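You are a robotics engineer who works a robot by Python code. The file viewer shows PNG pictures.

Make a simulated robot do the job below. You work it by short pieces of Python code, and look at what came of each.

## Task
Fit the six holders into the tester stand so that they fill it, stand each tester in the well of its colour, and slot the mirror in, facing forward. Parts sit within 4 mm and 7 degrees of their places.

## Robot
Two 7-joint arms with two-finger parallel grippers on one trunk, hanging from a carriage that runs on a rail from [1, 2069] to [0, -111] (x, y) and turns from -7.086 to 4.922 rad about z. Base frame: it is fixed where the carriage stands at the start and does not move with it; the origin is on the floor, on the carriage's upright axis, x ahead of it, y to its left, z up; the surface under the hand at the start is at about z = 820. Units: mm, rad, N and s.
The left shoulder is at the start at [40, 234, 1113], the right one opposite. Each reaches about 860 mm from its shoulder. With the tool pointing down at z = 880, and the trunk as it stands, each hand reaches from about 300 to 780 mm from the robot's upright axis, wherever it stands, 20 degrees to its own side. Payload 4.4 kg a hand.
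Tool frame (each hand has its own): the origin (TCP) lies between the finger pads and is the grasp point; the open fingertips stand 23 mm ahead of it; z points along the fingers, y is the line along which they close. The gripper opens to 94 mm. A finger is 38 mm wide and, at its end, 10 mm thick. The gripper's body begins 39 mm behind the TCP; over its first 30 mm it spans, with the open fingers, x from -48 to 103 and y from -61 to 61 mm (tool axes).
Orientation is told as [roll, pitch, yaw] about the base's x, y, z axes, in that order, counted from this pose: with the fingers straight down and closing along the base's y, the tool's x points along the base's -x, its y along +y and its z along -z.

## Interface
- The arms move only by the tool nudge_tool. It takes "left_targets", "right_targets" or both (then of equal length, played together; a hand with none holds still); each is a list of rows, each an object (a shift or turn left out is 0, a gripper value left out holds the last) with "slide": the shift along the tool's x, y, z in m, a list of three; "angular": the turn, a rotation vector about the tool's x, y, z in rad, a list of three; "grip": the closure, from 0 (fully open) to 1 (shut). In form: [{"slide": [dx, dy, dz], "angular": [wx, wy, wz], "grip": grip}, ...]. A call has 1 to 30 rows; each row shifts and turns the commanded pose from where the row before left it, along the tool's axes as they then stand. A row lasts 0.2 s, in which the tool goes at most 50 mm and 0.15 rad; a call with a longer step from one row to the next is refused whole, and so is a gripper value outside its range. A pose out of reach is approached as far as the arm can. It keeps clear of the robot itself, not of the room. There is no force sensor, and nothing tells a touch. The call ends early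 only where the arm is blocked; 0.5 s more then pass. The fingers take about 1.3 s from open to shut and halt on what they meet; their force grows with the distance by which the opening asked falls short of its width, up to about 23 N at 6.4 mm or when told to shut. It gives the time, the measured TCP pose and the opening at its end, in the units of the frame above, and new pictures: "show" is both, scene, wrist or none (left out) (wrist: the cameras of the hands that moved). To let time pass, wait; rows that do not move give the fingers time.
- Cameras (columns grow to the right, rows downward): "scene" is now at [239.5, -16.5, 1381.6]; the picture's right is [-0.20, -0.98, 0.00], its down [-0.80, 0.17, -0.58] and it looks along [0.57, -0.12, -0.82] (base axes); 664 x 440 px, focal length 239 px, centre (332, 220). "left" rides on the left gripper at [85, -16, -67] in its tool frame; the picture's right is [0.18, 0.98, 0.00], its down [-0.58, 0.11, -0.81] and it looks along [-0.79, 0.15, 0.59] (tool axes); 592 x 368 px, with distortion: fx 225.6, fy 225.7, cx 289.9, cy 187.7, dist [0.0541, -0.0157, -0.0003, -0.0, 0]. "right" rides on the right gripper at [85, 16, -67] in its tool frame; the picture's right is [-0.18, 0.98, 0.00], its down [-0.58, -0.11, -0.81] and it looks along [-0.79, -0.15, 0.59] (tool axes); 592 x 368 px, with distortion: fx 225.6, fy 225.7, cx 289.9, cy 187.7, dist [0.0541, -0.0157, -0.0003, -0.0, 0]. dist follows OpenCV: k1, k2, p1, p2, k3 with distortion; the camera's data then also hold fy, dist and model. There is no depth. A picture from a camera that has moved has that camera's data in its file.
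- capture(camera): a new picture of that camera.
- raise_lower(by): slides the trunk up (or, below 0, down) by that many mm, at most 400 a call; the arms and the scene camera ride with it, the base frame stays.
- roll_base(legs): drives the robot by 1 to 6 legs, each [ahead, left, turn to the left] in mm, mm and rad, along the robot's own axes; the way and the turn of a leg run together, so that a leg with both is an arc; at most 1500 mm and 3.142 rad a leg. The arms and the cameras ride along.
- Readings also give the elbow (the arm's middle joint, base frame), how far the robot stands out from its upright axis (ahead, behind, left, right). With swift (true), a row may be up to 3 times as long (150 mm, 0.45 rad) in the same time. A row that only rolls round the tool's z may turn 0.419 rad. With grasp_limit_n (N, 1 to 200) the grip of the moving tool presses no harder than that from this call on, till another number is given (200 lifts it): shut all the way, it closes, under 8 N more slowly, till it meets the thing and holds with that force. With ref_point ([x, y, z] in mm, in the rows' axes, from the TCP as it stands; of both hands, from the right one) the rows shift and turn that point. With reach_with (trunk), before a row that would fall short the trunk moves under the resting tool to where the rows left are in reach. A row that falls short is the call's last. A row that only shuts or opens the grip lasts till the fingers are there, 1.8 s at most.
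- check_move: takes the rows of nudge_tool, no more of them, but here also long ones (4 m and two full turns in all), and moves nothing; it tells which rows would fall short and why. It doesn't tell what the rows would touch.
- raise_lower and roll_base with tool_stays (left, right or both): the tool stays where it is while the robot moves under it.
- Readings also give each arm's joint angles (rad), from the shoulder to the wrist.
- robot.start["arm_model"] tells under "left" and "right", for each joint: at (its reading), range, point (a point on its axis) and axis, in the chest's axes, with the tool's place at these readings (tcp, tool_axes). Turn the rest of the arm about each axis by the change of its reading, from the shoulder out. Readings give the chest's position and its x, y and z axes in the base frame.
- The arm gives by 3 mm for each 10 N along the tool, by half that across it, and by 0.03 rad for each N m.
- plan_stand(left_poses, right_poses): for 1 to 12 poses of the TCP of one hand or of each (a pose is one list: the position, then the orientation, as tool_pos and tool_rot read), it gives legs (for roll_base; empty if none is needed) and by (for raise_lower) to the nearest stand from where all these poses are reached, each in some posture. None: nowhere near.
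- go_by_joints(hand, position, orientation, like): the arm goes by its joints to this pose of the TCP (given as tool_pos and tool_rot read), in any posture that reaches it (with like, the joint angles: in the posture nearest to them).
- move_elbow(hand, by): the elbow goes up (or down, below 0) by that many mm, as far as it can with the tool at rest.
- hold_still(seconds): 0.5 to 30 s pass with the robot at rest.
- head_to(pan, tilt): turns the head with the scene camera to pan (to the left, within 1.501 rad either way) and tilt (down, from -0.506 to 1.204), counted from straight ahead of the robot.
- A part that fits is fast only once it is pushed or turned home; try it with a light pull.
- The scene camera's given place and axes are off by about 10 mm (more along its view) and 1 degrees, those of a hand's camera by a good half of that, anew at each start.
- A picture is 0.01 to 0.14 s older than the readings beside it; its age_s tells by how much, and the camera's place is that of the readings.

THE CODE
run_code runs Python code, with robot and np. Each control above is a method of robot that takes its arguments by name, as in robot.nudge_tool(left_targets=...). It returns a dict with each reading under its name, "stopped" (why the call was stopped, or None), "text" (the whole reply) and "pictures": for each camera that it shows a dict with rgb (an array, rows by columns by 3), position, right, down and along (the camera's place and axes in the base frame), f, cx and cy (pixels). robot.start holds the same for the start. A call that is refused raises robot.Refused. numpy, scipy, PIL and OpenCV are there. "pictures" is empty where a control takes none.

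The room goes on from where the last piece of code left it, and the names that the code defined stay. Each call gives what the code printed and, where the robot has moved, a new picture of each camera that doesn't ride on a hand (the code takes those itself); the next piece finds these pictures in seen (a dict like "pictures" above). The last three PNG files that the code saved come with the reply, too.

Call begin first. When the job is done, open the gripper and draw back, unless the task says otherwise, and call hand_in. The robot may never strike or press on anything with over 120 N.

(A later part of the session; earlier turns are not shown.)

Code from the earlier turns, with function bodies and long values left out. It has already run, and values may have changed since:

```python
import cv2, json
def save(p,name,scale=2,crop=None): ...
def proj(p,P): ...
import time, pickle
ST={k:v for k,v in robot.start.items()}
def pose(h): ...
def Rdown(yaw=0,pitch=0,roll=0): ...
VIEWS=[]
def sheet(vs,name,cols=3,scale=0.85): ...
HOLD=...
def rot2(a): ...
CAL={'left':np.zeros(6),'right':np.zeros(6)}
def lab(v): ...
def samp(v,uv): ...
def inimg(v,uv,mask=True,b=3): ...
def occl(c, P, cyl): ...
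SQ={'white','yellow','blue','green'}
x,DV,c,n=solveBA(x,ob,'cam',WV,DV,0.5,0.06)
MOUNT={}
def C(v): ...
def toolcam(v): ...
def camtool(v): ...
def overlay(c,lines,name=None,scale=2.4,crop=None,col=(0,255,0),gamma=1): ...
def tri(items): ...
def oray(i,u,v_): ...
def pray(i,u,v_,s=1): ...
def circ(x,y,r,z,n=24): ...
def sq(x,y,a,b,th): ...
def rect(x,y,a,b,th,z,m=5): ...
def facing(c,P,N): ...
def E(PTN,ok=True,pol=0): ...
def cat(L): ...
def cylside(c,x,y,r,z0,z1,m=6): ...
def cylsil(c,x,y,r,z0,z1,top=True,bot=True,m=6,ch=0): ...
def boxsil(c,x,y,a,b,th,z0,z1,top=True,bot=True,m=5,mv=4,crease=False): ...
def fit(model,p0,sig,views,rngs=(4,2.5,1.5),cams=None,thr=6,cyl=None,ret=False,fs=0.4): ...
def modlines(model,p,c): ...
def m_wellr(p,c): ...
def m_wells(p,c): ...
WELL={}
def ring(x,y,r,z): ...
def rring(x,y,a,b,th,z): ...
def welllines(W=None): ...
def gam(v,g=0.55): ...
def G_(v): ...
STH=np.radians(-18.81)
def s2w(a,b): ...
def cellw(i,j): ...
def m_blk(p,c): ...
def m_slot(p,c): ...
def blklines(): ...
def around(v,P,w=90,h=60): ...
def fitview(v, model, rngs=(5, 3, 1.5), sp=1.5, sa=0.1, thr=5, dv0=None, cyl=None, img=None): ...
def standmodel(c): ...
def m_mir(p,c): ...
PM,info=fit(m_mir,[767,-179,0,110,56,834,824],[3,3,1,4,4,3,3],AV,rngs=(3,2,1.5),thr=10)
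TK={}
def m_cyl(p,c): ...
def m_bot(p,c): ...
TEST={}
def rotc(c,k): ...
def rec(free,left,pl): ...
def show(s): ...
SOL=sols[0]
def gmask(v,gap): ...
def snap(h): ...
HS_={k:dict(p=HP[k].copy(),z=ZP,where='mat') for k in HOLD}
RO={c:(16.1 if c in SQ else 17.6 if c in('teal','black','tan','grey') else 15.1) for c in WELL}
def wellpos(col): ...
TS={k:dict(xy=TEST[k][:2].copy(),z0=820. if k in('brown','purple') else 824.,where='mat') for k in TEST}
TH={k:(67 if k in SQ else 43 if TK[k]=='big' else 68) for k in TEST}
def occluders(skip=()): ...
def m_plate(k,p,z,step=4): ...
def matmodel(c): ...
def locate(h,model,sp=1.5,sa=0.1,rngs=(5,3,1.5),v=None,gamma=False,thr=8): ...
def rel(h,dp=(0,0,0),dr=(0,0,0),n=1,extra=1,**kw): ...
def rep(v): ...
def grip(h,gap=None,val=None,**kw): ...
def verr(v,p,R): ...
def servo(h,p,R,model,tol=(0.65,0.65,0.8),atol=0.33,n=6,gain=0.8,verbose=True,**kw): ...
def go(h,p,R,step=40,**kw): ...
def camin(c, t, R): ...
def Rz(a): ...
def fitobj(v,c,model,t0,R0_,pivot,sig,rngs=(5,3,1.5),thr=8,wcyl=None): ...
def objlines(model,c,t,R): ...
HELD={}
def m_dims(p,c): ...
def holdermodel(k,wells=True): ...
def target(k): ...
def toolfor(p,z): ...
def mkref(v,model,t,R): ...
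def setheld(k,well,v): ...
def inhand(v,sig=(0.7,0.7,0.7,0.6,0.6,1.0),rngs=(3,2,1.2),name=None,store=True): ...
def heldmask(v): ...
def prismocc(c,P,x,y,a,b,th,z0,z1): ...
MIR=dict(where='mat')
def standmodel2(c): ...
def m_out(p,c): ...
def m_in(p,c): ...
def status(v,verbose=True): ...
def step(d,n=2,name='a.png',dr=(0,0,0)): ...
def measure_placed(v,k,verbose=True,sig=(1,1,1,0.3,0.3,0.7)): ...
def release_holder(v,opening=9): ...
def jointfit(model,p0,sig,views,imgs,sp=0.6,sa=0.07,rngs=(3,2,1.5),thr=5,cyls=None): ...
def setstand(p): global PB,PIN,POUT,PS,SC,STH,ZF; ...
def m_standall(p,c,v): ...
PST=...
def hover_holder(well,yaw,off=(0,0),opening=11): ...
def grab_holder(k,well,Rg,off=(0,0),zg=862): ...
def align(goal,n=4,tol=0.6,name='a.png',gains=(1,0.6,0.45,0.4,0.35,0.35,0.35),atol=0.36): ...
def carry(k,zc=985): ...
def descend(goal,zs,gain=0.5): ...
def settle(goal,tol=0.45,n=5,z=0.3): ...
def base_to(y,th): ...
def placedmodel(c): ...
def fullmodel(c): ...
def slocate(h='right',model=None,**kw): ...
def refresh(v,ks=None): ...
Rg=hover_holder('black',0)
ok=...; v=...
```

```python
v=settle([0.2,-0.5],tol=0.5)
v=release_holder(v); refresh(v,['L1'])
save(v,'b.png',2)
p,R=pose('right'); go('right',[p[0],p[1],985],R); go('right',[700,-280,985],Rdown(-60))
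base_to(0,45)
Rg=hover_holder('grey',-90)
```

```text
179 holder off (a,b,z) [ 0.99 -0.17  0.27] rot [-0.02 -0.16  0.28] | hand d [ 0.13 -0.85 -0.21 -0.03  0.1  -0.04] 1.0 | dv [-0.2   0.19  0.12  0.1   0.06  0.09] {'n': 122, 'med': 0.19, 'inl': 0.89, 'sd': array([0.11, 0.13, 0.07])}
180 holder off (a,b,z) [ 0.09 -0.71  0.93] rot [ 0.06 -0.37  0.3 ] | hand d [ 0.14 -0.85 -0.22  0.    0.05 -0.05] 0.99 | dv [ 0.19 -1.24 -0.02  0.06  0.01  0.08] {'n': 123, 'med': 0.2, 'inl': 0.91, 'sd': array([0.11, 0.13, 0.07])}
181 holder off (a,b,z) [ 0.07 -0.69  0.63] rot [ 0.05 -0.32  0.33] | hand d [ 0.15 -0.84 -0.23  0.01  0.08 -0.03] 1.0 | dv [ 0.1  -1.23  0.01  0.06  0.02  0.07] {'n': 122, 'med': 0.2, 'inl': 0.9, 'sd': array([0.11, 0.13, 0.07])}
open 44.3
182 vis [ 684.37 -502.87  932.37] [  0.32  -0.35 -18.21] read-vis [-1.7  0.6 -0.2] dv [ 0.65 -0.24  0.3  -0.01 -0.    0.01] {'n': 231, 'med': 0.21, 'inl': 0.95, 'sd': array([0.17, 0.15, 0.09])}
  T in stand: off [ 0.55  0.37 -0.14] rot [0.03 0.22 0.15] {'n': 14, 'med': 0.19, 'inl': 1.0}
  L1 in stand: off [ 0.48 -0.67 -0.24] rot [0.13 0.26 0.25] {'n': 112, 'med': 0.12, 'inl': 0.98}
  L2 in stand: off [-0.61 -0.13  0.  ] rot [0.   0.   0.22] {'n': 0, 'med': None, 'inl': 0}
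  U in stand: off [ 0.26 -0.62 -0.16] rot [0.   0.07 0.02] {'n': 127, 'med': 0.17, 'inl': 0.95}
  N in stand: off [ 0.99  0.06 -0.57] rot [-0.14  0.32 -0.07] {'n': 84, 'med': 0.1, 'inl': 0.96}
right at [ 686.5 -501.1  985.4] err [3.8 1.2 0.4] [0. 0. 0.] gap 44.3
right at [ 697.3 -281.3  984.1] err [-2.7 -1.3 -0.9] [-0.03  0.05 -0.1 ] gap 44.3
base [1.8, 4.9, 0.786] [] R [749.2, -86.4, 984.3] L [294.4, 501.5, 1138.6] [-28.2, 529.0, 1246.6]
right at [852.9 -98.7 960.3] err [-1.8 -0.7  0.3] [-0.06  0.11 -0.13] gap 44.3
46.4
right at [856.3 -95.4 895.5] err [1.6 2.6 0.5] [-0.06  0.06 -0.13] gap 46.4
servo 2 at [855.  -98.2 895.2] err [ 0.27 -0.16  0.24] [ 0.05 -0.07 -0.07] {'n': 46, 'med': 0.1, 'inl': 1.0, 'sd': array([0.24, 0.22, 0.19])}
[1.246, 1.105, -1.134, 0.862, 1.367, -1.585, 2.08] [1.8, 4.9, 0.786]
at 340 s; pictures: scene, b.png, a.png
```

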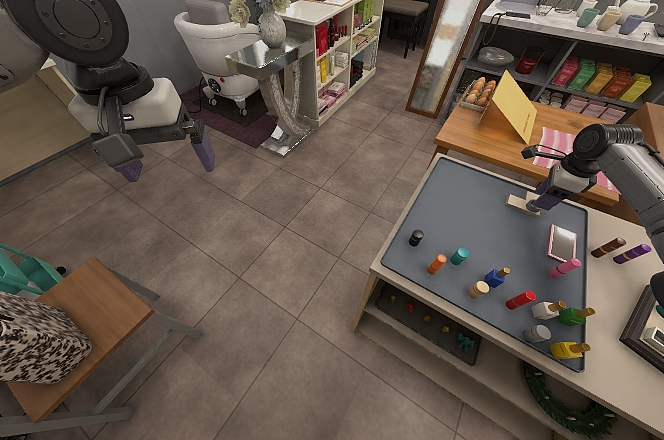

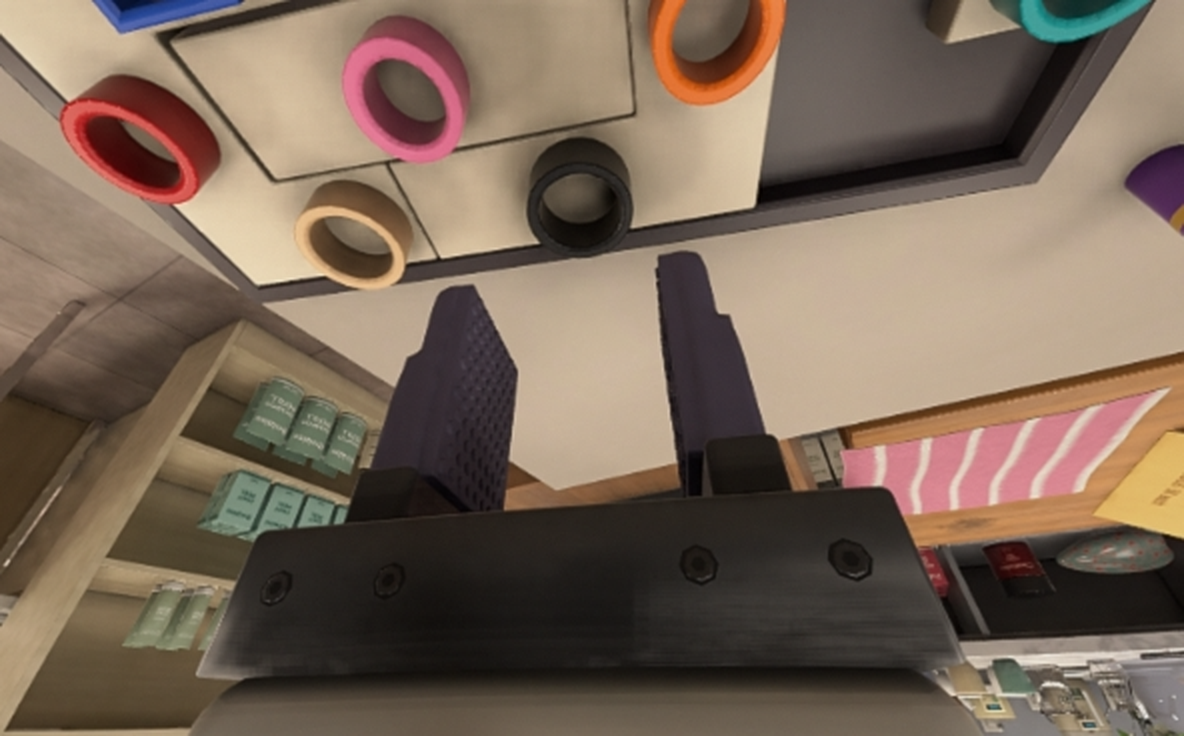

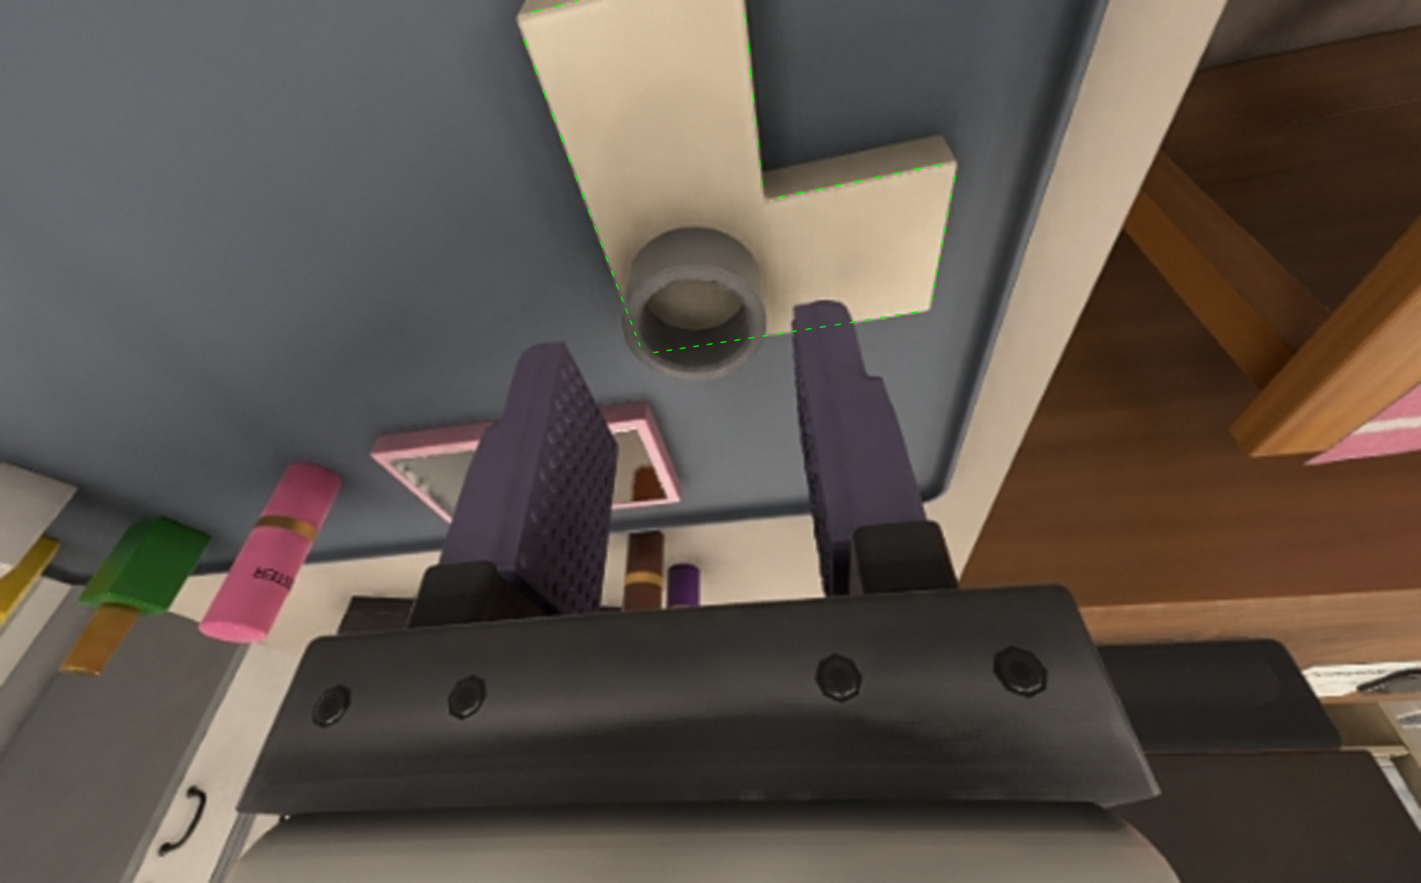

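```python
grab_holder('V','grey',Rg)
p,R=pose('right'); go('right',[p[0],p[1],955],R,step=25); go('right',[760,-100,985],R,step=25)
base_to(0,30)
carry('V')
v=align(np.array([0.9,-0.2,35]),tol=0.9,n=3)
for q in('L1','T'): measure_placed(v,q,sig=(1,1,0.3,0.1,0.1,0.4))
```

```text
servo 1 at [854.4 -98.4 862. ] err [-0.27 -0.39 -0.05] [-0.05 -0.1  -0.04] {'n': 51, 'med': 0.1, 'inl': 1.0, 'sd': array([0.17, 0.14, 0.15])}
gap 35.3
gripped {'n': 60, 'med': 0.06, 'inl': 1.0, 'd': array([-0.89,  0.19, -0.04,  0.02, -0.03, -0.41]), 'sd': array([0.09, 0.07, 0.15, 0.22, 0.22, 0.11])}
lifted {'n': 60, 'med': 0.06, 'inl': 1.0, 'd': array([-0.86,  0.19, -0.06, -0.07, -0.09, -0.32]), 'sd': array([0.09, 0.07, 0.15, 0.22, 0.22, 0.11])} gap 35.3
tilt in hand [-0.02  0.01 89.85]
right at [852.9 -99.7 955.1] err [-0.6 -2.9  0.1] [0. 0. 0.] gap 35.3
right at [ 760.3 -100.3  984.6] err [ 0.3 -0.3 -0.4] [ 0.   -0.    0.06] gap 35.3
base [0.3, 2.9, 0.511] [] R [705.6, -299.8, 984.7] L [415.9, 403.7, 1138.5] [114.8, 511.7, 1244.0]
right at [ 704.8 -299.7  983.8] err [-0.8  0.1 -1.2] [0. 0. 0.] gap 35.3
[ 712.334 -421.951  870.156] [  0.009   0.023 -18.642]
right at [ 714.4 -422.   985.5] err [ 2.1 -0.   0.5] [ 0.09 -0.06  0.02] gap 35.3
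[1.278, 1.461, -1.107, 1.197, 1.478, -1.719, 0.564] [393.5, -465.6, 1103.0]
right at [ 710.5 -420.9  914.2] err [-1.8  1.1 -1. ] [ 0.09 -0.06 -0.09] gap 35.3
190 holder off (a,b,z) [-0.71  0.89 45.16] rot [-0.08 -0.15 -0.33] | hand d [-1.1   0.19 -0.05 -0.28  0.07 -0.48] 1.0 | dv [ 0.29 -0.1   0.59 -0.01 -0.02 -0.07] {'n': 150, 'med': 0.23, 'inl': 0.83, 'sd': array([0.18, 0.16, 0.16])}
191 holder off (a,b,z) [ 1.16 -0.17 34.94] rot [-0.05 -0.25  0.2 ] | hand d [-1.1   0.15 -0.1  -0.36  0.   -0.45] 1.0 | dv [ 1.76 -0.19  0.3   0.06 -0.05 -0.02] {'n': 132, 'med': 0.25, 'inl': 0.86, 'sd': array([0.18, 0.17, 0.16])}
  L1 in stand: off [ 0.69 -0.76 -0.26] rot [-0.03  0.01  0.13] {'n': 110, 'med': 0.28, 'inl': 0.93}
  T in stand: off [ 0.42 -0.11  0.23] rot [ 0.   -0.02  0.29] {'n': 19, 'med': 0.21, 'inl': 0.89}
at 357 s; pictures: scene, a.png
```

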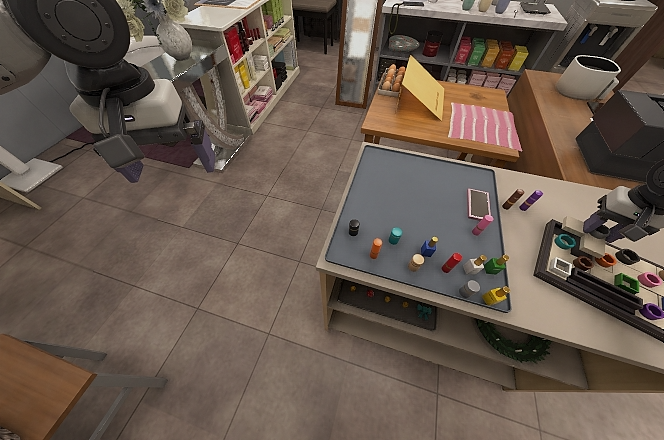

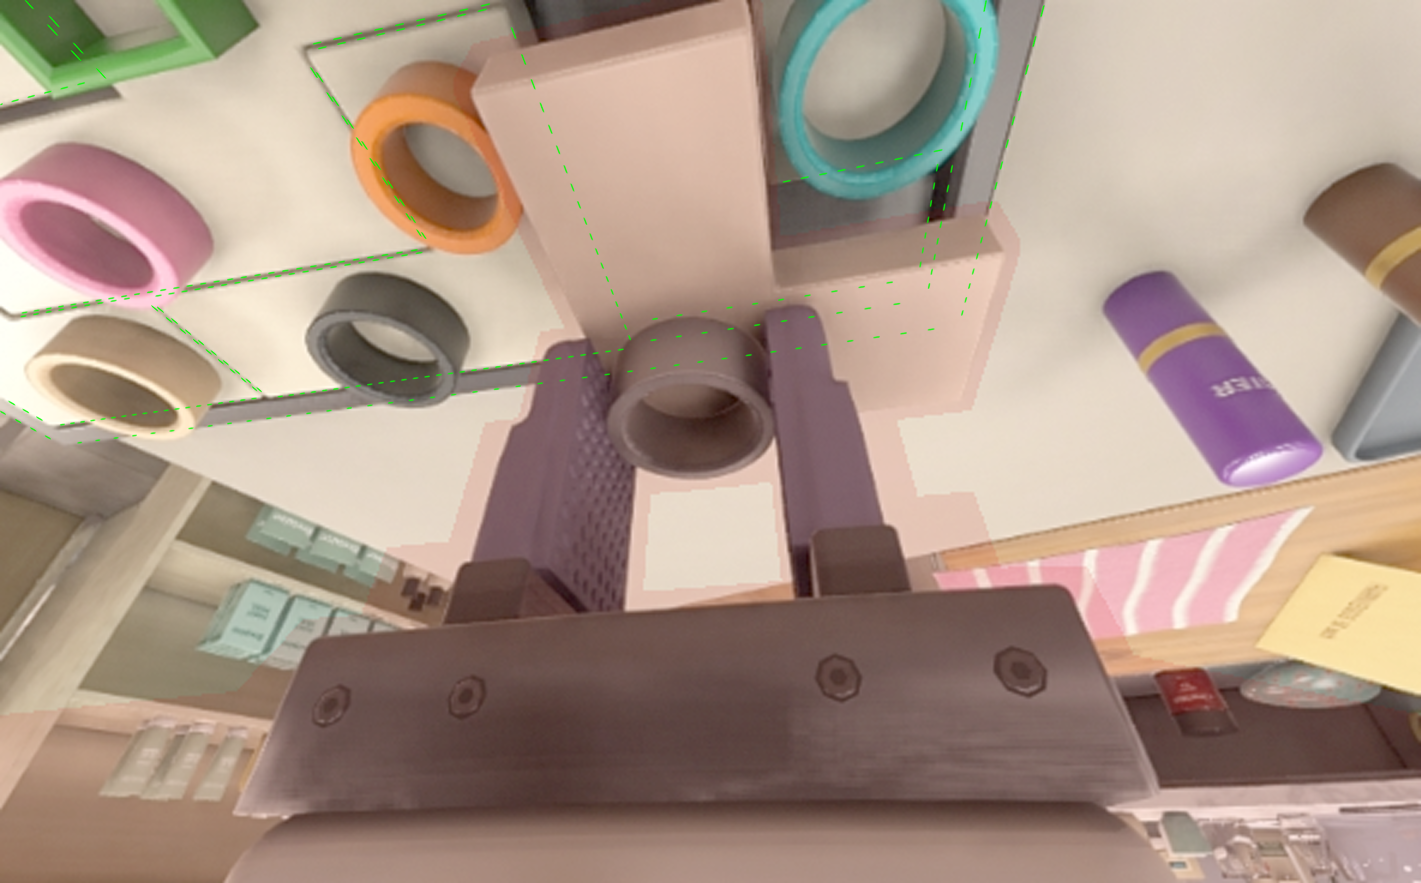

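```python
rel('right',Rz(STH)@[-0.2,0,-19.5],n=5,extra=2)
v=align(np.array([0.7,-0.3,15]),n=3)
v,ok=descend([0.7,-0.3],[11],gain=0.4)
if ok: v,ok=descend([0.2,-0.3],[8.5,5.5,3],gain=0.5)
```

```text
192 holder off (a,b,z) [ 0.99 -0.84 15.11] rot [0.31 0.07 0.28] | hand d [-1.04  0.16 -0.11 -0.01 -0.26 -0.42] 1.0 | dv [ 0.   -0.16 -0.1   0.08  0.01 -0.06] {'n': 108, 'med': 0.18, 'inl': 0.86, 'sd': array([0.15, 0.15, 0.12])}
193 holder off (a,b,z) [ 0.4  -0.04 10.72] rot [0.45 0.03 0.2 ] | hand d [-1.14  0.08 -0.12 -0.06 -0.44 -0.48] 0.98 | dv [-0.41 -0.44 -0.21  0.06 -0.01 -0.12] {'n': 105, 'med': 0.19, 'inl': 0.91, 'sd': array([0.14, 0.14, 0.12])}
194 holder off (a,b,z) [0.34 0.1  8.54] rot [ 0.24 -0.05  0.29] | hand d [-0.98  0.07 -0.15 -0.11 -0.23 -0.34] 0.98 | dv [ 0.12 -0.12  0.47  0.04 -0.02 -0.03] {'n': 102, 'med': 0.15, 'inl': 0.93, 'sd': array([0.13, 0.13, 0.11])}
195 holder off (a,b,z) [ 0.35 -0.71  5.3 ] rot [ 0.01 -0.05  0.32] | hand d [-0.86  0.08 -0.09 -0.16 -0.01 -0.34] 0.98 | dv [ 0.33  0.07 -0.4   0.02 -0.03 -0.02] {'n': 102, 'med': 0.13, 'inl': 0.94, 'sd': array([0.12, 0.12, 0.11])}
196 holder off (a,b,z) [0.26 0.72 2.79] rot [0.16 0.04 0.29] | hand d [-0.99  0.11 -0.09 -0.04 -0.17 -0.38] 0.98 | dv [ 1.01  0.26 -1.41  0.05 -0.03 -0.08] {'n': 106, 'med': 0.18, 'inl': 0.92, 'sd': array([0.12, 0.12, 0.11])}
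at 362 s; pictures: scene, a.png
```

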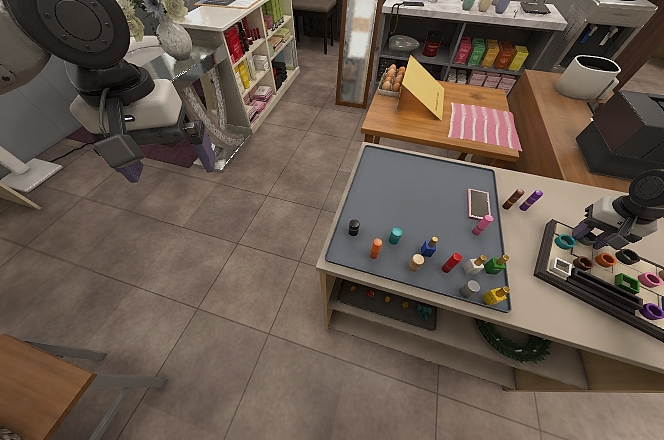

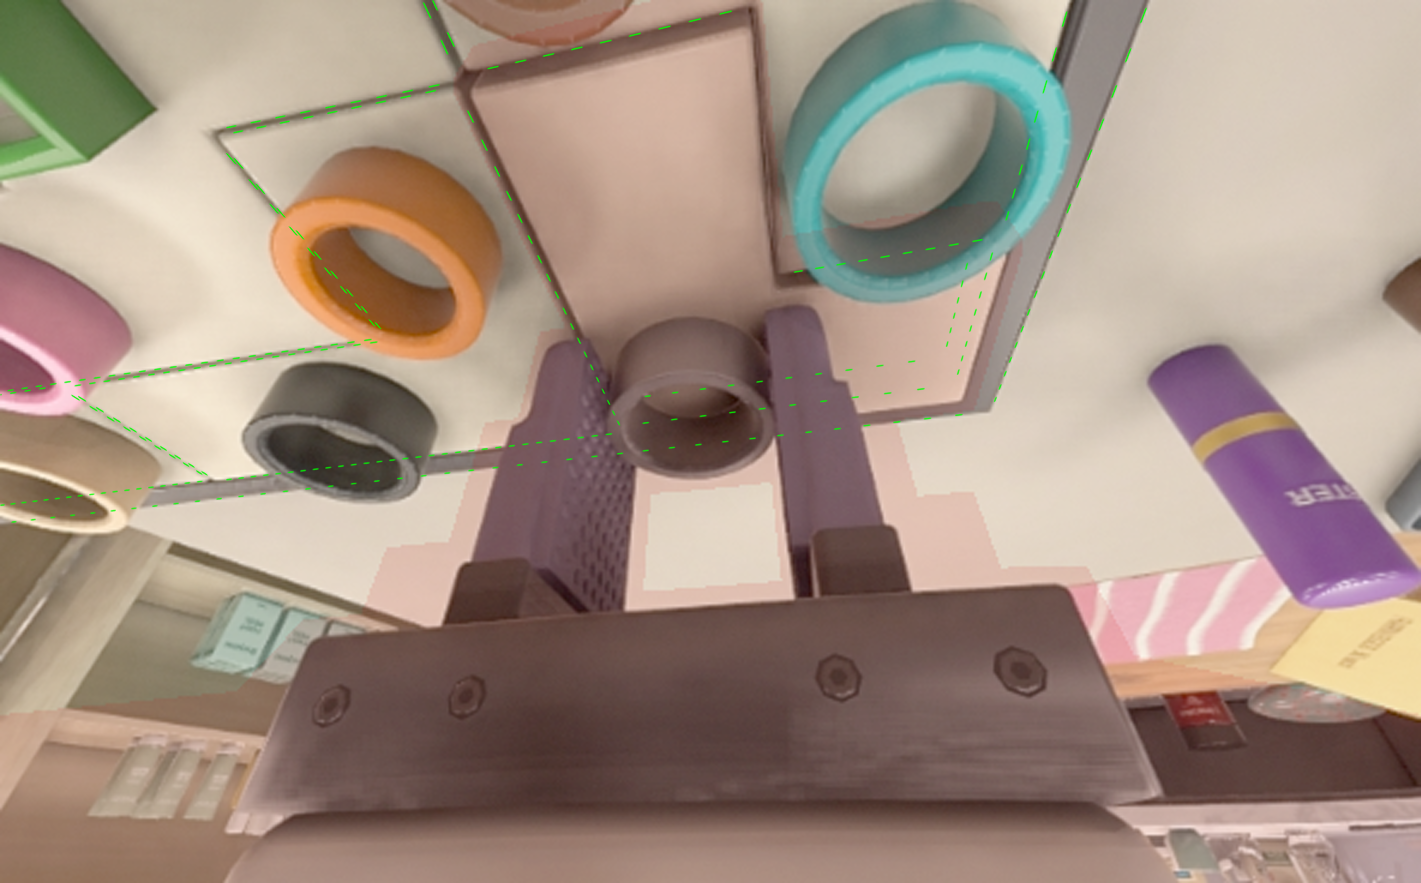

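```python
v=settle([0.2,0],tol=0.7)
v=release_holder(v); refresh(v,['V'])
p,R=pose('right'); go('right',[p[0],p[1],975],R)
res_={q:[] for q in HOLD}
for p,a in [([630,-470,970],(-10,15,0)),([620,-400,965],(-55,12,0)),([610,-530,965],(35,12,0))]:
    go('right',p,Rdown(*a)); v=slocate(); rep(v)
    for q in HOLD:
        pp,e,a_,info=measure_placed(v,q,sig=(1,1,0.7,0.3,0.3,0.5))
        if info['n']>60: res_[q].append(pp)
for q in HOLD: HS_[q]['p']=np.mean(res_[q],0)
save(VIEWS[-3],'a.png',2.4)
```

```text
197 holder off (a,b,z) [-0.08 -0.46 -0.18] rot [0.14 0.01 0.39] | hand d [-0.86  0.03 -0.1  -0.03 -0.12 -0.28] 0.98 | dv [-0.85  0.04 -0.73  0.    0.01 -0.05] {'n': 104, 'med': 0.18, 'inl': 0.89, 'sd': array([0.11, 0.13, 0.11])}
open 44.0
198 vis [ 713.04 -422.81  932.03] [  0.04  -0.02 -18.32] read-vis [-0.4 -0.4 -0.5] dv [ 0.49 -0.04 -1.1  -0.02 -0.02 -0.1 ] {'n': 217, 'med': 0.18, 'inl': 0.88, 'sd': array([0.2 , 0.11, 0.13])}
  T in stand: off [-0.16 -0.06  0.84] rot [ 0.04  0.02 -0.1 ] {'n': 16, 'med': 0.15, 'inl': 0.94}
  L1 in stand: off [ 0.41 -0.77 -0.15] rot [ 0.08 -0.15  0.23] {'n': 135, 'med': 0.21, 'inl': 0.95}
  L2 in stand: off [-0.26 -0.06 -0.02] rot [0.   0.   0.18] {'n': 10, 'med': 0.04, 'inl': 1.0}
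  U in stand: off [-1.13  2.16  0.86] rot [-0.13 -0.63  0.14] {'n': 72, 'med': 0.21, 'inl': 0.88}
  V in stand: off [-0.24 -0.47 -0.14] rot [-0.15  0.08  0.05] {'n': 75, 'med': 0.08, 'inl': 0.91}
  N in stand: off [ 1.26 -0.81 -0.85] rot [-0.16  0.28 -0.23] {'n': 76, 'med': 0.08, 'inl': 0.95}
right at [ 713.6 -422.3  977.9] err [1.  0.9 2.9] [0. 0. 0.] gap 44.0
right at [ 629.7 -469.4  968.1] err [-0.3  0.6 -1.9] [ 0.22 -0.03  0.2 ] gap 44.0
199 vis [ 630.76 -469.06  967.53] [ 0.14 14.86 -9.93] read-vis [-0.6 -0.1  1. ] dv [ 0.21 -1.14 -0.66 -0.01 -0.02  0.04] {'n': 340, 'med': 0.17, 'inl': 0.91, 'sd': array([0.19, 0.14, 0.09])}
  T in stand: off [ 0.1   0.28 -0.32] rot [0.06 0.09 0.11] {'n': 120, 'med': 0.16, 'inl': 0.97}
  L1 in stand: off [-0.25 -0.72  0.85] rot [-0.05 -0.02  0.47] {'n': 86, 'med': 0.19, 'inl': 0.79}
  L2 in stand: off [-0.24 -0.27 -0.44] rot [0.11 0.2  0.18] {'n': 68, 'med': 0.1, 'inl': 0.96}
  U in stand: off [-0.12 -0.53  0.  ] rot [-0.   -0.14  0.17] {'n': 131, 'med': 0.1, 'inl': 0.92}
  V in stand: off [ 0.1  -0.41 -0.34] rot [ 0.03 -0.06  0.37] {'n': 51, 'med': 0.08, 'inl': 1.0}
  N in stand: off [ 0.91 -0.2  -0.68] rot [-0.12  0.73 -0.17] {'n': 136, 'med': 0.17, 'inl': 0.94}
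right at [ 617.6 -402.   963.8] err [-2.4 -2.  -1.2] [-0.2   0.14 -0.01] gap 44.0
200 vis [ 619.7  -400.95  963.51] [ -0.28  11.86 -55.03] read-vis [-2.1 -0.7  0.3] dv [-1.32 -0.95 -0.06 -0.07 -0.08 -0.06] {'n': 288, 'med': 0.14, 'inl': 0.93, 'sd': array([0.2 , 0.19, 0.15])}
  T in stand: off [ 0.08 -0.11  0.21] rot [0.29 0.31 0.31] {'n': 128, 'med': 0.13, 'inl': 1.0}
  L1 in stand: off [ 0.27 -0.92 -0.28] rot [ 0.19 -0.17  0.28] {'n': 121, 'med': 0.23, 'inl': 0.72}
  L2 in stand: off [-0.5  -0.28  0.13] rot [-0.14  0.    0.3 ] {'n': 43, 'med': 0.18, 'inl': 0.93}
  U in stand: off [ 0.03 -0.53  0.14] rot [-0.04 -0.02  0.18] {'n': 31, 'med': 0.34, 'inl': 0.68}
  V in stand: off [ 0.28 -0.59 -0.54] rot [-0.05  0.17  0.34] {'n': 52, 'med': 0.07, 'inl': 0.98}
  N in stand: off [ 1.14 -1.05 -0.97] rot [-0.34  0.36 -0.17] {'n': 87, 'med': 0.14, 'inl': 1.0}
right at [ 610.6 -529.   964. ] err [ 0.6  1.  -1. ] [ 0.14 -0.   -0.07] gap 44.0
201 vis [ 610.12 -529.09  963.61] [ 0.09 11.87 34.67] read-vis [0.5 0.4 0.5] dv [ 0.95  0.99 -1.54  0.04  0.01  0.02] {'n': 282, 'med': 0.19, 'inl': 0.98, 'sd': array([0.21, 0.17, 0.11])}
  T in stand: off [-0.08 -0.11  0.37] rot [-0.02  0.05  0.18] {'n': 69, 'med': 0.27, 'inl': 0.91}
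  L1 in stand: off [ 0.88 -0.14 -0.81] rot [-0.19  0.03  0.14] {'n': 80, 'med': 0.16, 'inl': 0.79}
  L2 in stand: off [-0.61 -0.12  0.6 ] rot [-0.12  0.05  0.02] {'n': 69, 'med': 0.1, 'inl': 0.97}
  U in stand: off [-0.28 -0.23  0.41] rot [-0.08  0.01  0.2 ] {'n': 128, 'med': 0.14, 'inl': 0.9}
  V in stand: off [-0.19 -0.32  0.09] rot [0.03 0.04 0.28] {'n': 23, 'med': 0.28, 'inl': 0.61}
  N in stand: off [ 0.88  0.38 -0.55] rot [-0.23  0.52 -0.07] {'n': 107, 'med': 0.16, 'inl': 0.97}
numpy/_core/fromnumeric.py:3860: RuntimeWarning: Mean of empty slice.
  return _methods._mean(a, axis=axis, dtype=dtype,
numpy/_core/_methods.py:144: RuntimeWarning: invalid value encountered in scalar divide
  ret = ret.dtype.type(ret / rcount)
at 375 s; pictures: scene, a.png
```

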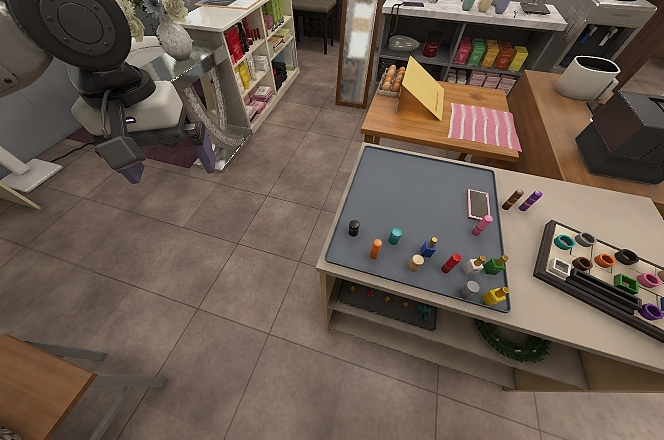

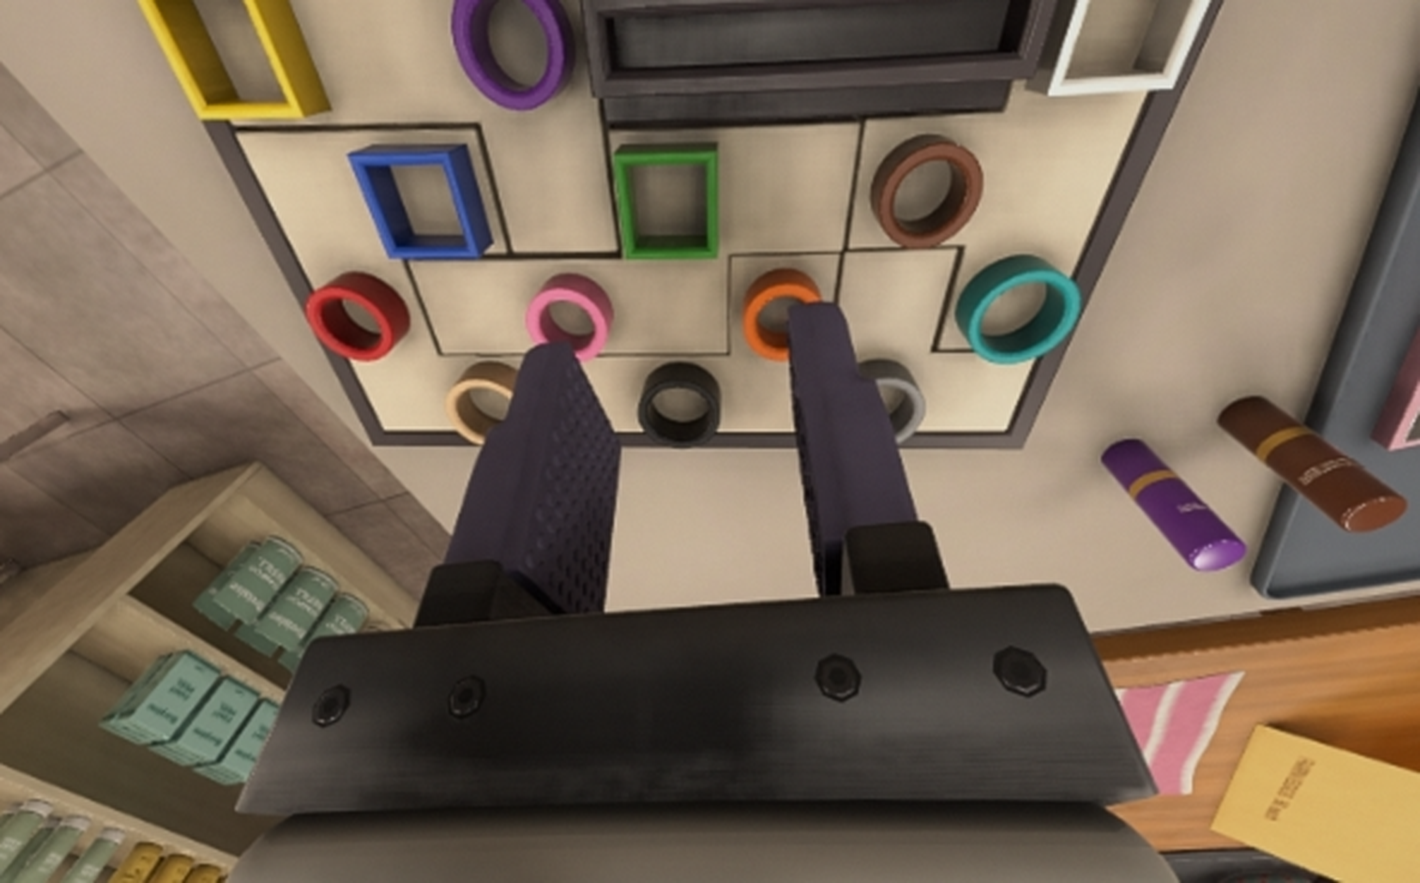

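```python
HS_['V']['p']=target('V')+np.r_[rot2(STH)@[0,-0.45],np.radians(0.25)]
pickle.dump(dict(CAL=CAL,MOUNT=MOUNT,HS=HS_,TEST=TEST,SOL=SOL,PM=PM,PST=PST),open('state.pkl','wb'))
TR={k:(11.5 if k in SQ else 12.65 if TK[k]=='big' else 9.7) for k in TEST}
for k in TS: TS[k]['th']=np.radians(TEST[k][2]) if k in SQ else 0.
TIP={k:(21.5 if k in SQ else 22 if TK[k]=='big' else 46) for k in TEST}
def obstacles(skip=None):
    O=[]
    def rnd(xy,r): return circ(*xy,r,0,32)[0][:,:2]
    def box(xy,a,b,th):
        Q=sq(*xy,a,b,th); return np.concatenate([np.linspace(Q[i],Q[(i+1)%4],max(8,int(max(a,b)/3))) for i in range(4)])
    for k,t in TS.items():
        if k==skip or t['where']=='hand': continue
        if k in SQ: O+=[(k,box(t['xy'],23,23,t['th']),t['z0']+39),(k,rnd(t['xy'],6.5),t['z0']+67)]
        else: O.append((k,rnd(t['xy'],TR[k]),t['z0']+TH[k]))
    for col in WELL:
        xy,z,k=wellpos(col); O.append(('w'+col,box(xy,32,32,HS_[k]['p'][2]) if col in SQ else rnd(xy,RO[col]),z+17))
    O.append(('collar',box(s2w(-63,42),23,123,STH),863.2))
    return O
def clearance(xy,ztcp,yaw,gap,skip=None):
    best=(99,None); Rm=Rdown(yaw)[:2,:2]
    parts=[(-19,19,gap/2,gap/2+10,23),(-19,19,gap/2,gap/2+16,0),(-26,26,gap/2,gap/2+22,-28),(-48,103,0,61,-39)]
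    for n_,P,zt in obstacles(skip):
        q=(P-xy)@Rm; x=q[:,0];y=np.abs(q[:,1])
        for x0,x1,y0,y1,zb in parts:
            d=np.hypot(np.maximum(0,np.maximum(x0-x,x-x1)),np.maximum(0,np.maximum(y0-y,y-y1))).min(); dz=(ztcp-zb)-zt
            d=np.hypot(d,max(dz,0))
            if d<best[0]: best=(round(float(d),1),n_)
    return best
ORDER=['grey','tan','teal','black','yellow','green','white','blue','red','orange','pink','brown','purple']
import copy; TS0=copy.deepcopy(TS)
for k in ORDER:
    t=TS[k]; gap=2*TR[k]+12
    ys=[np.degrees(t['th'])+a for a in(-90,0,90)] if k in SQ else [-90,-60,-30,0,30,60,90]
    print(k,'pick',[(int(y),clearance(t['xy'],t['z0']+TIP[k]+23,y,gap,k)[0]) for y in ys])
    xy,z,hk=wellpos(k); ys=[np.degrees(STH)+a for a in((-90,0,90) if k in SQ else(-90,-45,0,45,90))]
    print('   place',[(int(y),clearance(xy,z+TIP[k]+23,y,2*TR[k]+8,k)) for y in ys])
    t.update(xy=xy,z0=z,th=STH)
TS=TS0
# labels: unwrap each tester from the best earlier view
def unwrap(k):
    t=TS[k]; az=np.radians(np.arange(-180,180,2.)); hs=np.arange(TH[k] if k not in SQ else 39,0,-0.5); out=np.zeros((len(hs),len(az),3),np.uint8); cyl=[(*TS[j]['xy'],TR[j]*1.3,820,TS[j]['z0']+TH[j]) for j in TS if j!=k]
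    vs=[v for v in VIEWS if v['cam']!='scene' and not v.get('bad') and (v['id']<87 and not 44<v['id']<84)]; cs=[C(v) for v in vs]
    for i,a in enumerate(az):
        N=np.array([np.cos(a),np.sin(a),0]); r=TR[k]; Nn=N
        if k in SQ:
            b=(a-t['th']+np.pi/4)%(np.pi/2)-np.pi/4; r=r/np.cos(b); Nn=np.array([np.cos(a-b),np.sin(a-b),0])
        P=np.c_[np.tile(t['xy']+N[:2]*r,(len(hs),1)),t['z0']+hs]; best=(0,None)
        for v,c in zip(vs,cs):
            Pm=P[[len(P)//4,len(P)//2]]; D=c['position']-Pm[0]; s=(D@Nn)/np.linalg.norm(D)**2
            if s>best[0] and inimg(v,proj(c,Pm)).all() and not occl(c,Pm,cyl).any(): best=(s,v,c)
        if best[1] is not None: out[:,i]=np.clip(samp(best[1],np.nan_to_num(proj(best[2],P))),0,255)
    return cv2.copyMakeBorder(out,2,2,2,2,0)
sheet([unwrap(k) for k in ORDER],'a.png',4,1.9)
```

```text
grey pick [(-90, 10.6), (-60, 10.6), (-30, 2.3), (0, 6.2), (30, 4.4), (60, 9.8), (90, 10.6)]
   place [(-108, (5.0, 'wgrey')), (-63, (5.0, 'wgrey')), (-18, (5.0, 'wgrey')), (26, (5.0, 'wgrey')), (71, (5.0, 'wgrey'))]
tan pick [(-90, 6.1), (-60, 13.0), (-30, 16.0), (0, 16.8), (30, 5.3), (60, 7.6), (90, 6.1)]
   place [(-108, (5.0, 'wtan')), (-63, (5.0, 'wtan')), (-18, (5.0, 'wtan')), (26, (5.0, 'wtan')), (71, (5.0, 'wtan'))]
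teal pick [(-90, 14.9), (-60, 16.0), (-30, 16.0), (0, 16.0), (30, 15.9), (60, 16.0), (90, 14.9)]
   place [(-108, (5.0, 'wteal')), (-63, (5.0, 'wteal')), (-18, (5.0, 'wteal')), (26, (5.0, 'wteal')), (71, (5.0, 'wteal'))]
black pick [(-90, 18.1), (-60, 17.6), (-30, 20.3), (0, 16.0), (30, 16.0), (60, 16.0), (90, 16.0)]
   place [(-108, (5.0, 'wblack')), (-63, (5.0, 'wblack')), (-18, (5.0, 'wblack')), (26, (5.0, 'wblack')), (71, (5.0, 'wblack'))]
yellow pick [(-59, 16.5), (30, 18.9), (120, 16.5)]
   place [(-108, (4.5, 'wyellow')), (-18, (4.5, 'wyellow')), (71, (4.5, 'wyellow'))]
green pick [(-79, 15.5), (10, 6.2), (100, 16.5)]
   place [(-108, (4.5, 'wgreen')), (-18, (4.5, 'wgreen')), (71, (4.5, 'wgreen'))]
white pick [(-67, 15.5), (22, 8.7), (112, 15.5)]
   place [(-108, (4.5, 'wwhite')), (-18, (3.1, 'collar')), (71, (4.5, 'wwhite'))]
blue pick [(-81, 10.2), (8, 6.1), (98, 10.2)]
   place [(-108, (4.5, 'wblue')), (-18, (4.5, 'wblue')), (71, (4.5, 'wblue'))]
red pick [(-90, 74.0), (-60, 62.7), (-30, 83.0), (0, 87.1), (30, 78.0), (60, 91.6), (90, 74.9)]
   place [(-108, (15.0, 'blue')), (-63, (23.3, 'tan')), (-18, (15.1, 'blue')), (26, (20.7, 'blue')), (71, (15.0, 'blue'))]
orange pick [(-90, 99), (-60, 99), (-30, 99), (0, 99), (30, 99), (60, 99), (90, 99)]
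   place [(-108, (14.3, 'green')), (-63, (19.7, 'green')), (-18, (14.2, 'green')), (26, (23.3, 'black')), (71, (14.3, 'green'))]
pink pick [(-90, 78.6), (-60, 92.7), (-30, 99), (0, 83.3), (30, 63.2), (60, 73.8), (90, 64.3)]
   place [(-108, (15.1, 'green')), (-63, (21.6, 'blue')), (-18, (15.1, 'green')), (26, (20.7, 'green')), (71, (15.1, 'green'))]
brown pick [(-90, 19.1), (-60, 17.2), (-30, 4.3), (0, 5.9), (30, 4.6), (60, 7.3), (90, 19.1)]
   place [(-108, (15.0, 'white')), (-63, (23.3, 'teal')), (-18, (15.1, 'white')), (26, (20.6, 'orange')), (71, (15.0, 'white'))]
purple pick [(-90, 61.9), (-60, 72.2), (-30, 55.5), (0, 40.4), (30, 44.0), (60, 40.3), (90, 45.7)]
   place [(-108, (15.4, 'blue')), (-63, (21.6, 'green')), (-18, (15.4, 'blue')), (26, (21.0, 'blue')), (71, (15.4, 'blue'))]
at 375 s; pictures: a.png
```

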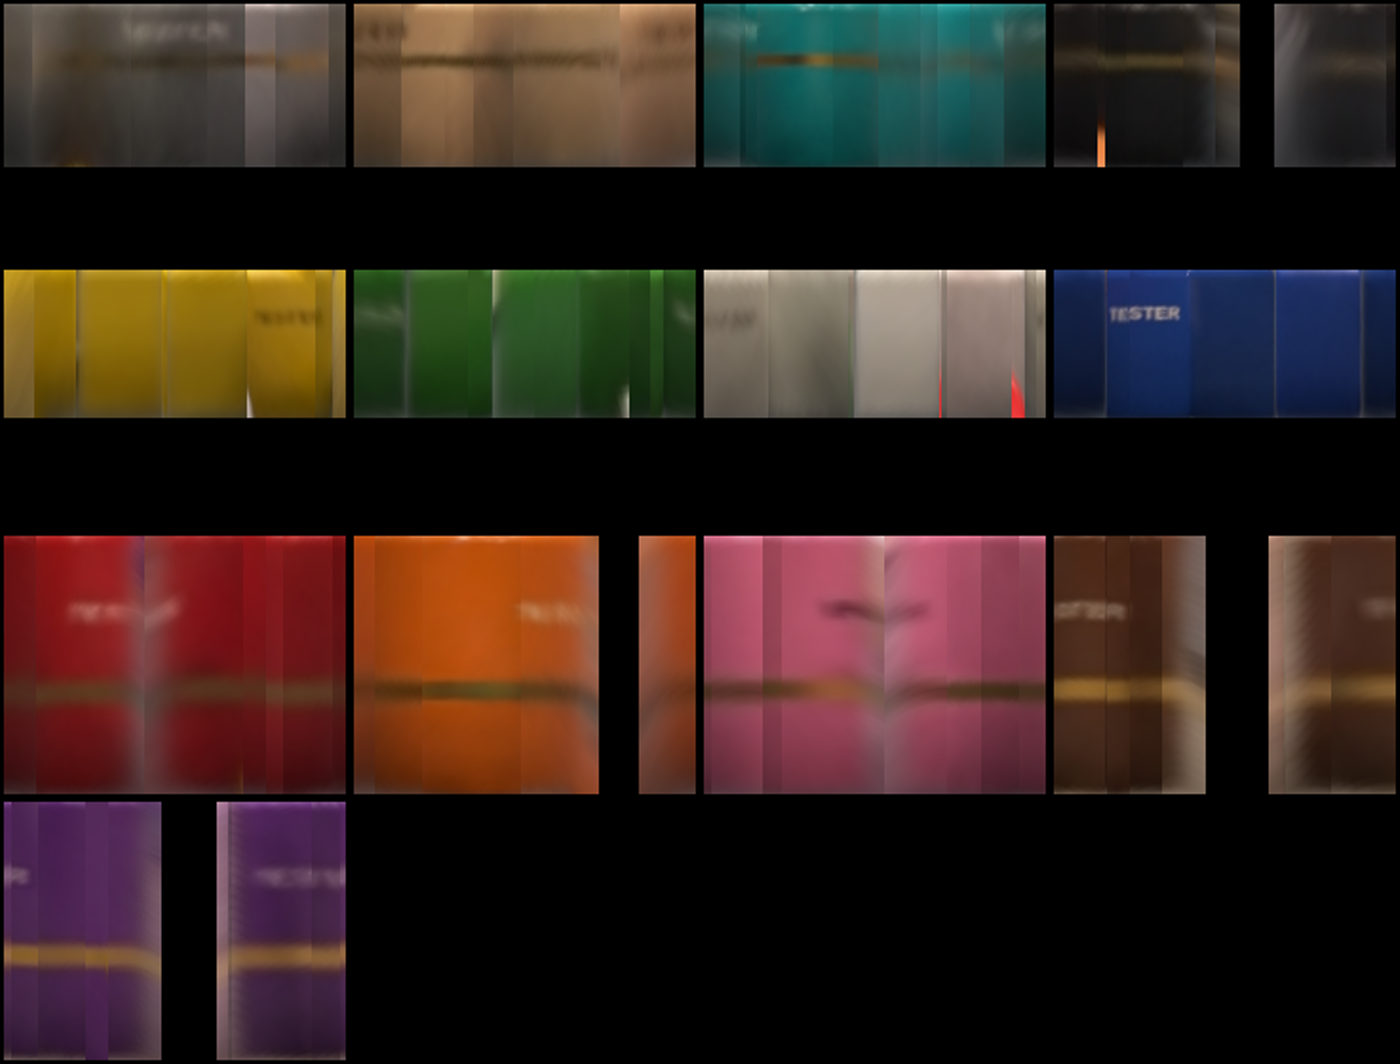

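```python
def tmodel(k):
    def m(c):
        if k in SQ: return m_bot([0,0,0,23,0,38.8,6.5,67],c)
        return cylsil(c,0,0,TR[k],0,TH[k],m=12,ch=1.0)
    return m
def tcyl(k,t): return (*t['xy'],17 if k in SQ else TR[k]+1.5,t['z0'],t['z0']+TH[k]+1)
def matmodel2(c):
    L=[]
    for k,t in TS.items():
        if t['where']!='mat': continue
        tt=np.r_[t['xy'],t['z0']];R=Rz(t['th']); P,T,N,ok,pol=cat(tmodel(k)(camin(c,tt,R))); P=P@R.T+tt
        L.append((P,T@R.T,N@R.T,ok&~occl(c,P,[tcyl(j,u) for j,u in TS.items() if j!=k and u['where']!='hand']),pol))
    if MIR['where']=='mat':
        cy=[tcyl(j,u) for j,u in TS.items() if u['where']!='hand']
        L+=[(P,T,N,ok&~occl(c,P,cy),pol) for P,T,N,ok,pol in m_mir(PM,c)]
    return L
def locate(h,model,sp=1.0,sa=0.08,rngs=(5,3,1.5),v=None,gamma=False,thr=8):
    v=v or snap(h)
    d,info=fitview(v,model,rngs,sp,sa,thr,cyl=None if model is matmodel2 else occluders(),img=G_(v) if gamma else None); DV[v['id']]=d
    v['vp'],v['vR']=camtool(v); v['info']=info
    return v
_hm=heldmask
def heldmask(v):
    k=HELD.get('k')
    if k in TS:
        c=camin(toolcam(v),HELD['t'],HELD['R']); m2=np.zeros((368,592),np.uint8); r=TR[k]+1
        P=np.concatenate([rring(0,0,2*r,2*r,0,z) if k in SQ else ring(0,0,r,z) for z in(-1,TH[k])]); uv=proj(c,P); uv=uv[np.isfinite(uv).all(1)]
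        cv2.fillConvexPoly(m2,cv2.convexHull(uv.round().astype(np.int32)),1)
        return v['mask']|(cv2.dilate(m2,np.ones((7,7),np.uint8))>0)
    return _hm(v)
def tinhand(v,name=None):
    k=HELD['k']; m=lambda c:[HELD['ref']]; c=toolcam(v)
    t,R,info=fitobj(v,c,m,HELD['t0'],HELD['R0'],np.array([0,0,TIP[k]+10.]),(0.8,0.8,0.5,1,1,2 if k in SQ else 0.01),(4,2.5,1.3),thr=6)
    if name: overlay(c,objlines(m,c,t,R),name,2.4)
    HELD.update(t=t,R=R); return info
def hover_t(k,yaw):
    t=TS[k]; Rg=Rdown(yaw); zg=t['z0']+TIP[k]+23; print('clearance',clearance(t['xy'],zg,yaw,2*TR[k]+13,k))
    p,R=pose('right')
    if p[2]<955: go('right',[p[0],p[1],965],R,verbose=False)
    go('right',[*t['xy'],965],Rg,verbose=False)
    grip('right',2*TR[k]+13)
    go('right',[*t['xy'],926],Rg,step=20,verbose=False)
    v=servo('right',[*t['xy'],926],Rg,matmodel2,tol=(1,1,2),atol=0.45,n=3)
    overlay(C(v),modlines(lambda p,c:matmodel2(c),None,C(v)),'a.png',2.4); print(ST['right_joint angles'])
    return Rg
Rg=hover_t('grey',75)
```

```text
clearance (12.3, 'white')
servo 1 at [ 491.4 -142.   926.6] err [ 0.04 -0.09  0.59] [-0.13  0.07  0.23] {'n': 308, 'med': 0.24, 'inl': 0.93, 'sd': array([0.08, 0.08, 0.12])}
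[1.068, 1.401, -1.103, 2.304, 1.492, -1.607, 0.086]
at 381 s; pictures: scene, a.png
```

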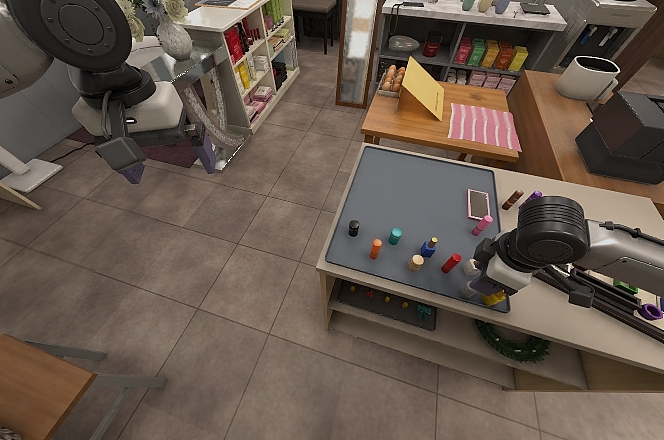

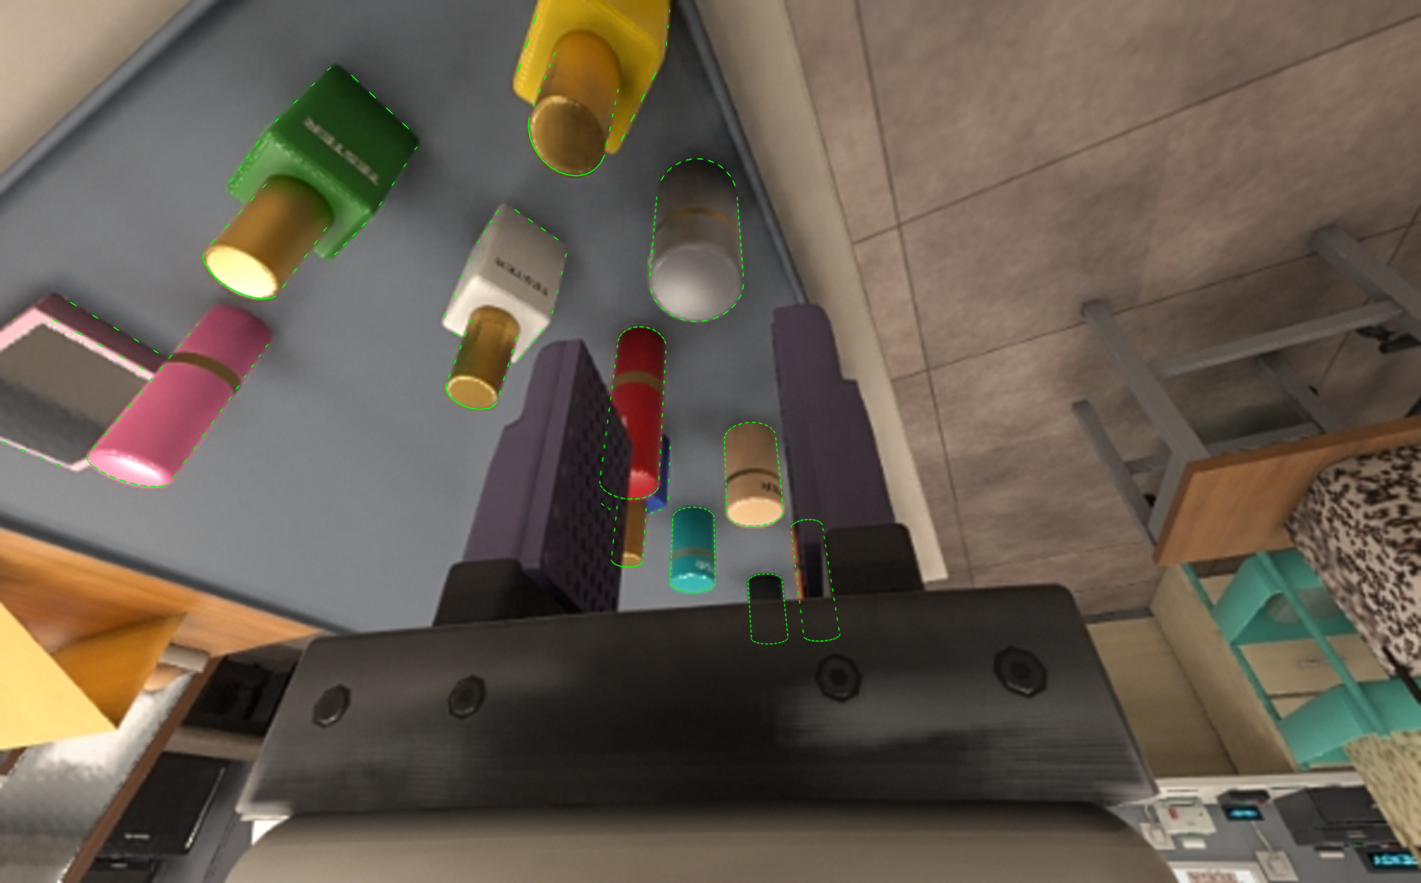

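```python
def grab_t(k,Rg):
    t=TS[k]; zg=t['z0']+TIP[k]+23
    dz=zg+0.3-VIEWS[-1]['vp'][2]; rel('right',[0,0,dz],n=max(2,int(abs(dz)/9)),extra=2)
    v=servo('right',[*t['xy'],zg],Rg,matmodel2,tol=(0.9,0.9,1.0),atol=0.45,n=3)
    tt=v['vR'].T@(np.r_[t['xy'],t['z0']]-v['vp']); R=v['vR'].T@Rz(t['th']); c=C(v)
    def m(co):
        P,T,N,ok,pol=cat(tmodel(k)(co)); return [(P,T,N,ok&~occl(c,P@Rz(t['th']).T+np.r_[t['xy'],t['z0']],[tcyl(j,u) for j,u in TS.items() if j!=k]),pol)]
    HELD.clear(); HELD.update(k=k,t=tt,R=R,t0=tt,R0=R,ref=mkref(v,m,tt,R))
    g=grip('right',val=1.0); t['where']='hand'
    if abs(g-2*TR[k])>3.5: raise RuntimeError('gap %s'%g)
    rel('right',[0,0,20],n=4,extra=0); rel('right',[0,0,930-t['z0']-20],n=4,extra=3)
    v=snap('right'); info=tinhand(v,'a.png'); print('gap',g,ST['right_finger_gap'],'lifted',info)
    print('base in hand',HELD['t'].round(2),'axis',np.degrees(HELD['R'][:2,2]).round(2))
grab_t('grey',Rg)
```

```text
servo 1 at [ 491.  -141.9  869.8] err [-0.43  0.06  0.78] [-0.16  0.13  0.14] {'n': 118, 'med': 0.39, 'inl': 0.72, 'sd': array([0.09, 0.09, 0.1 ])}
gap 24.9 24.9 lifted {'n': 5, 'inl': 0}
base in hand [-0.21 -0.5  45.78] axis [0.19 0.09]
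at 387 s; pictures: scene, a.png
```

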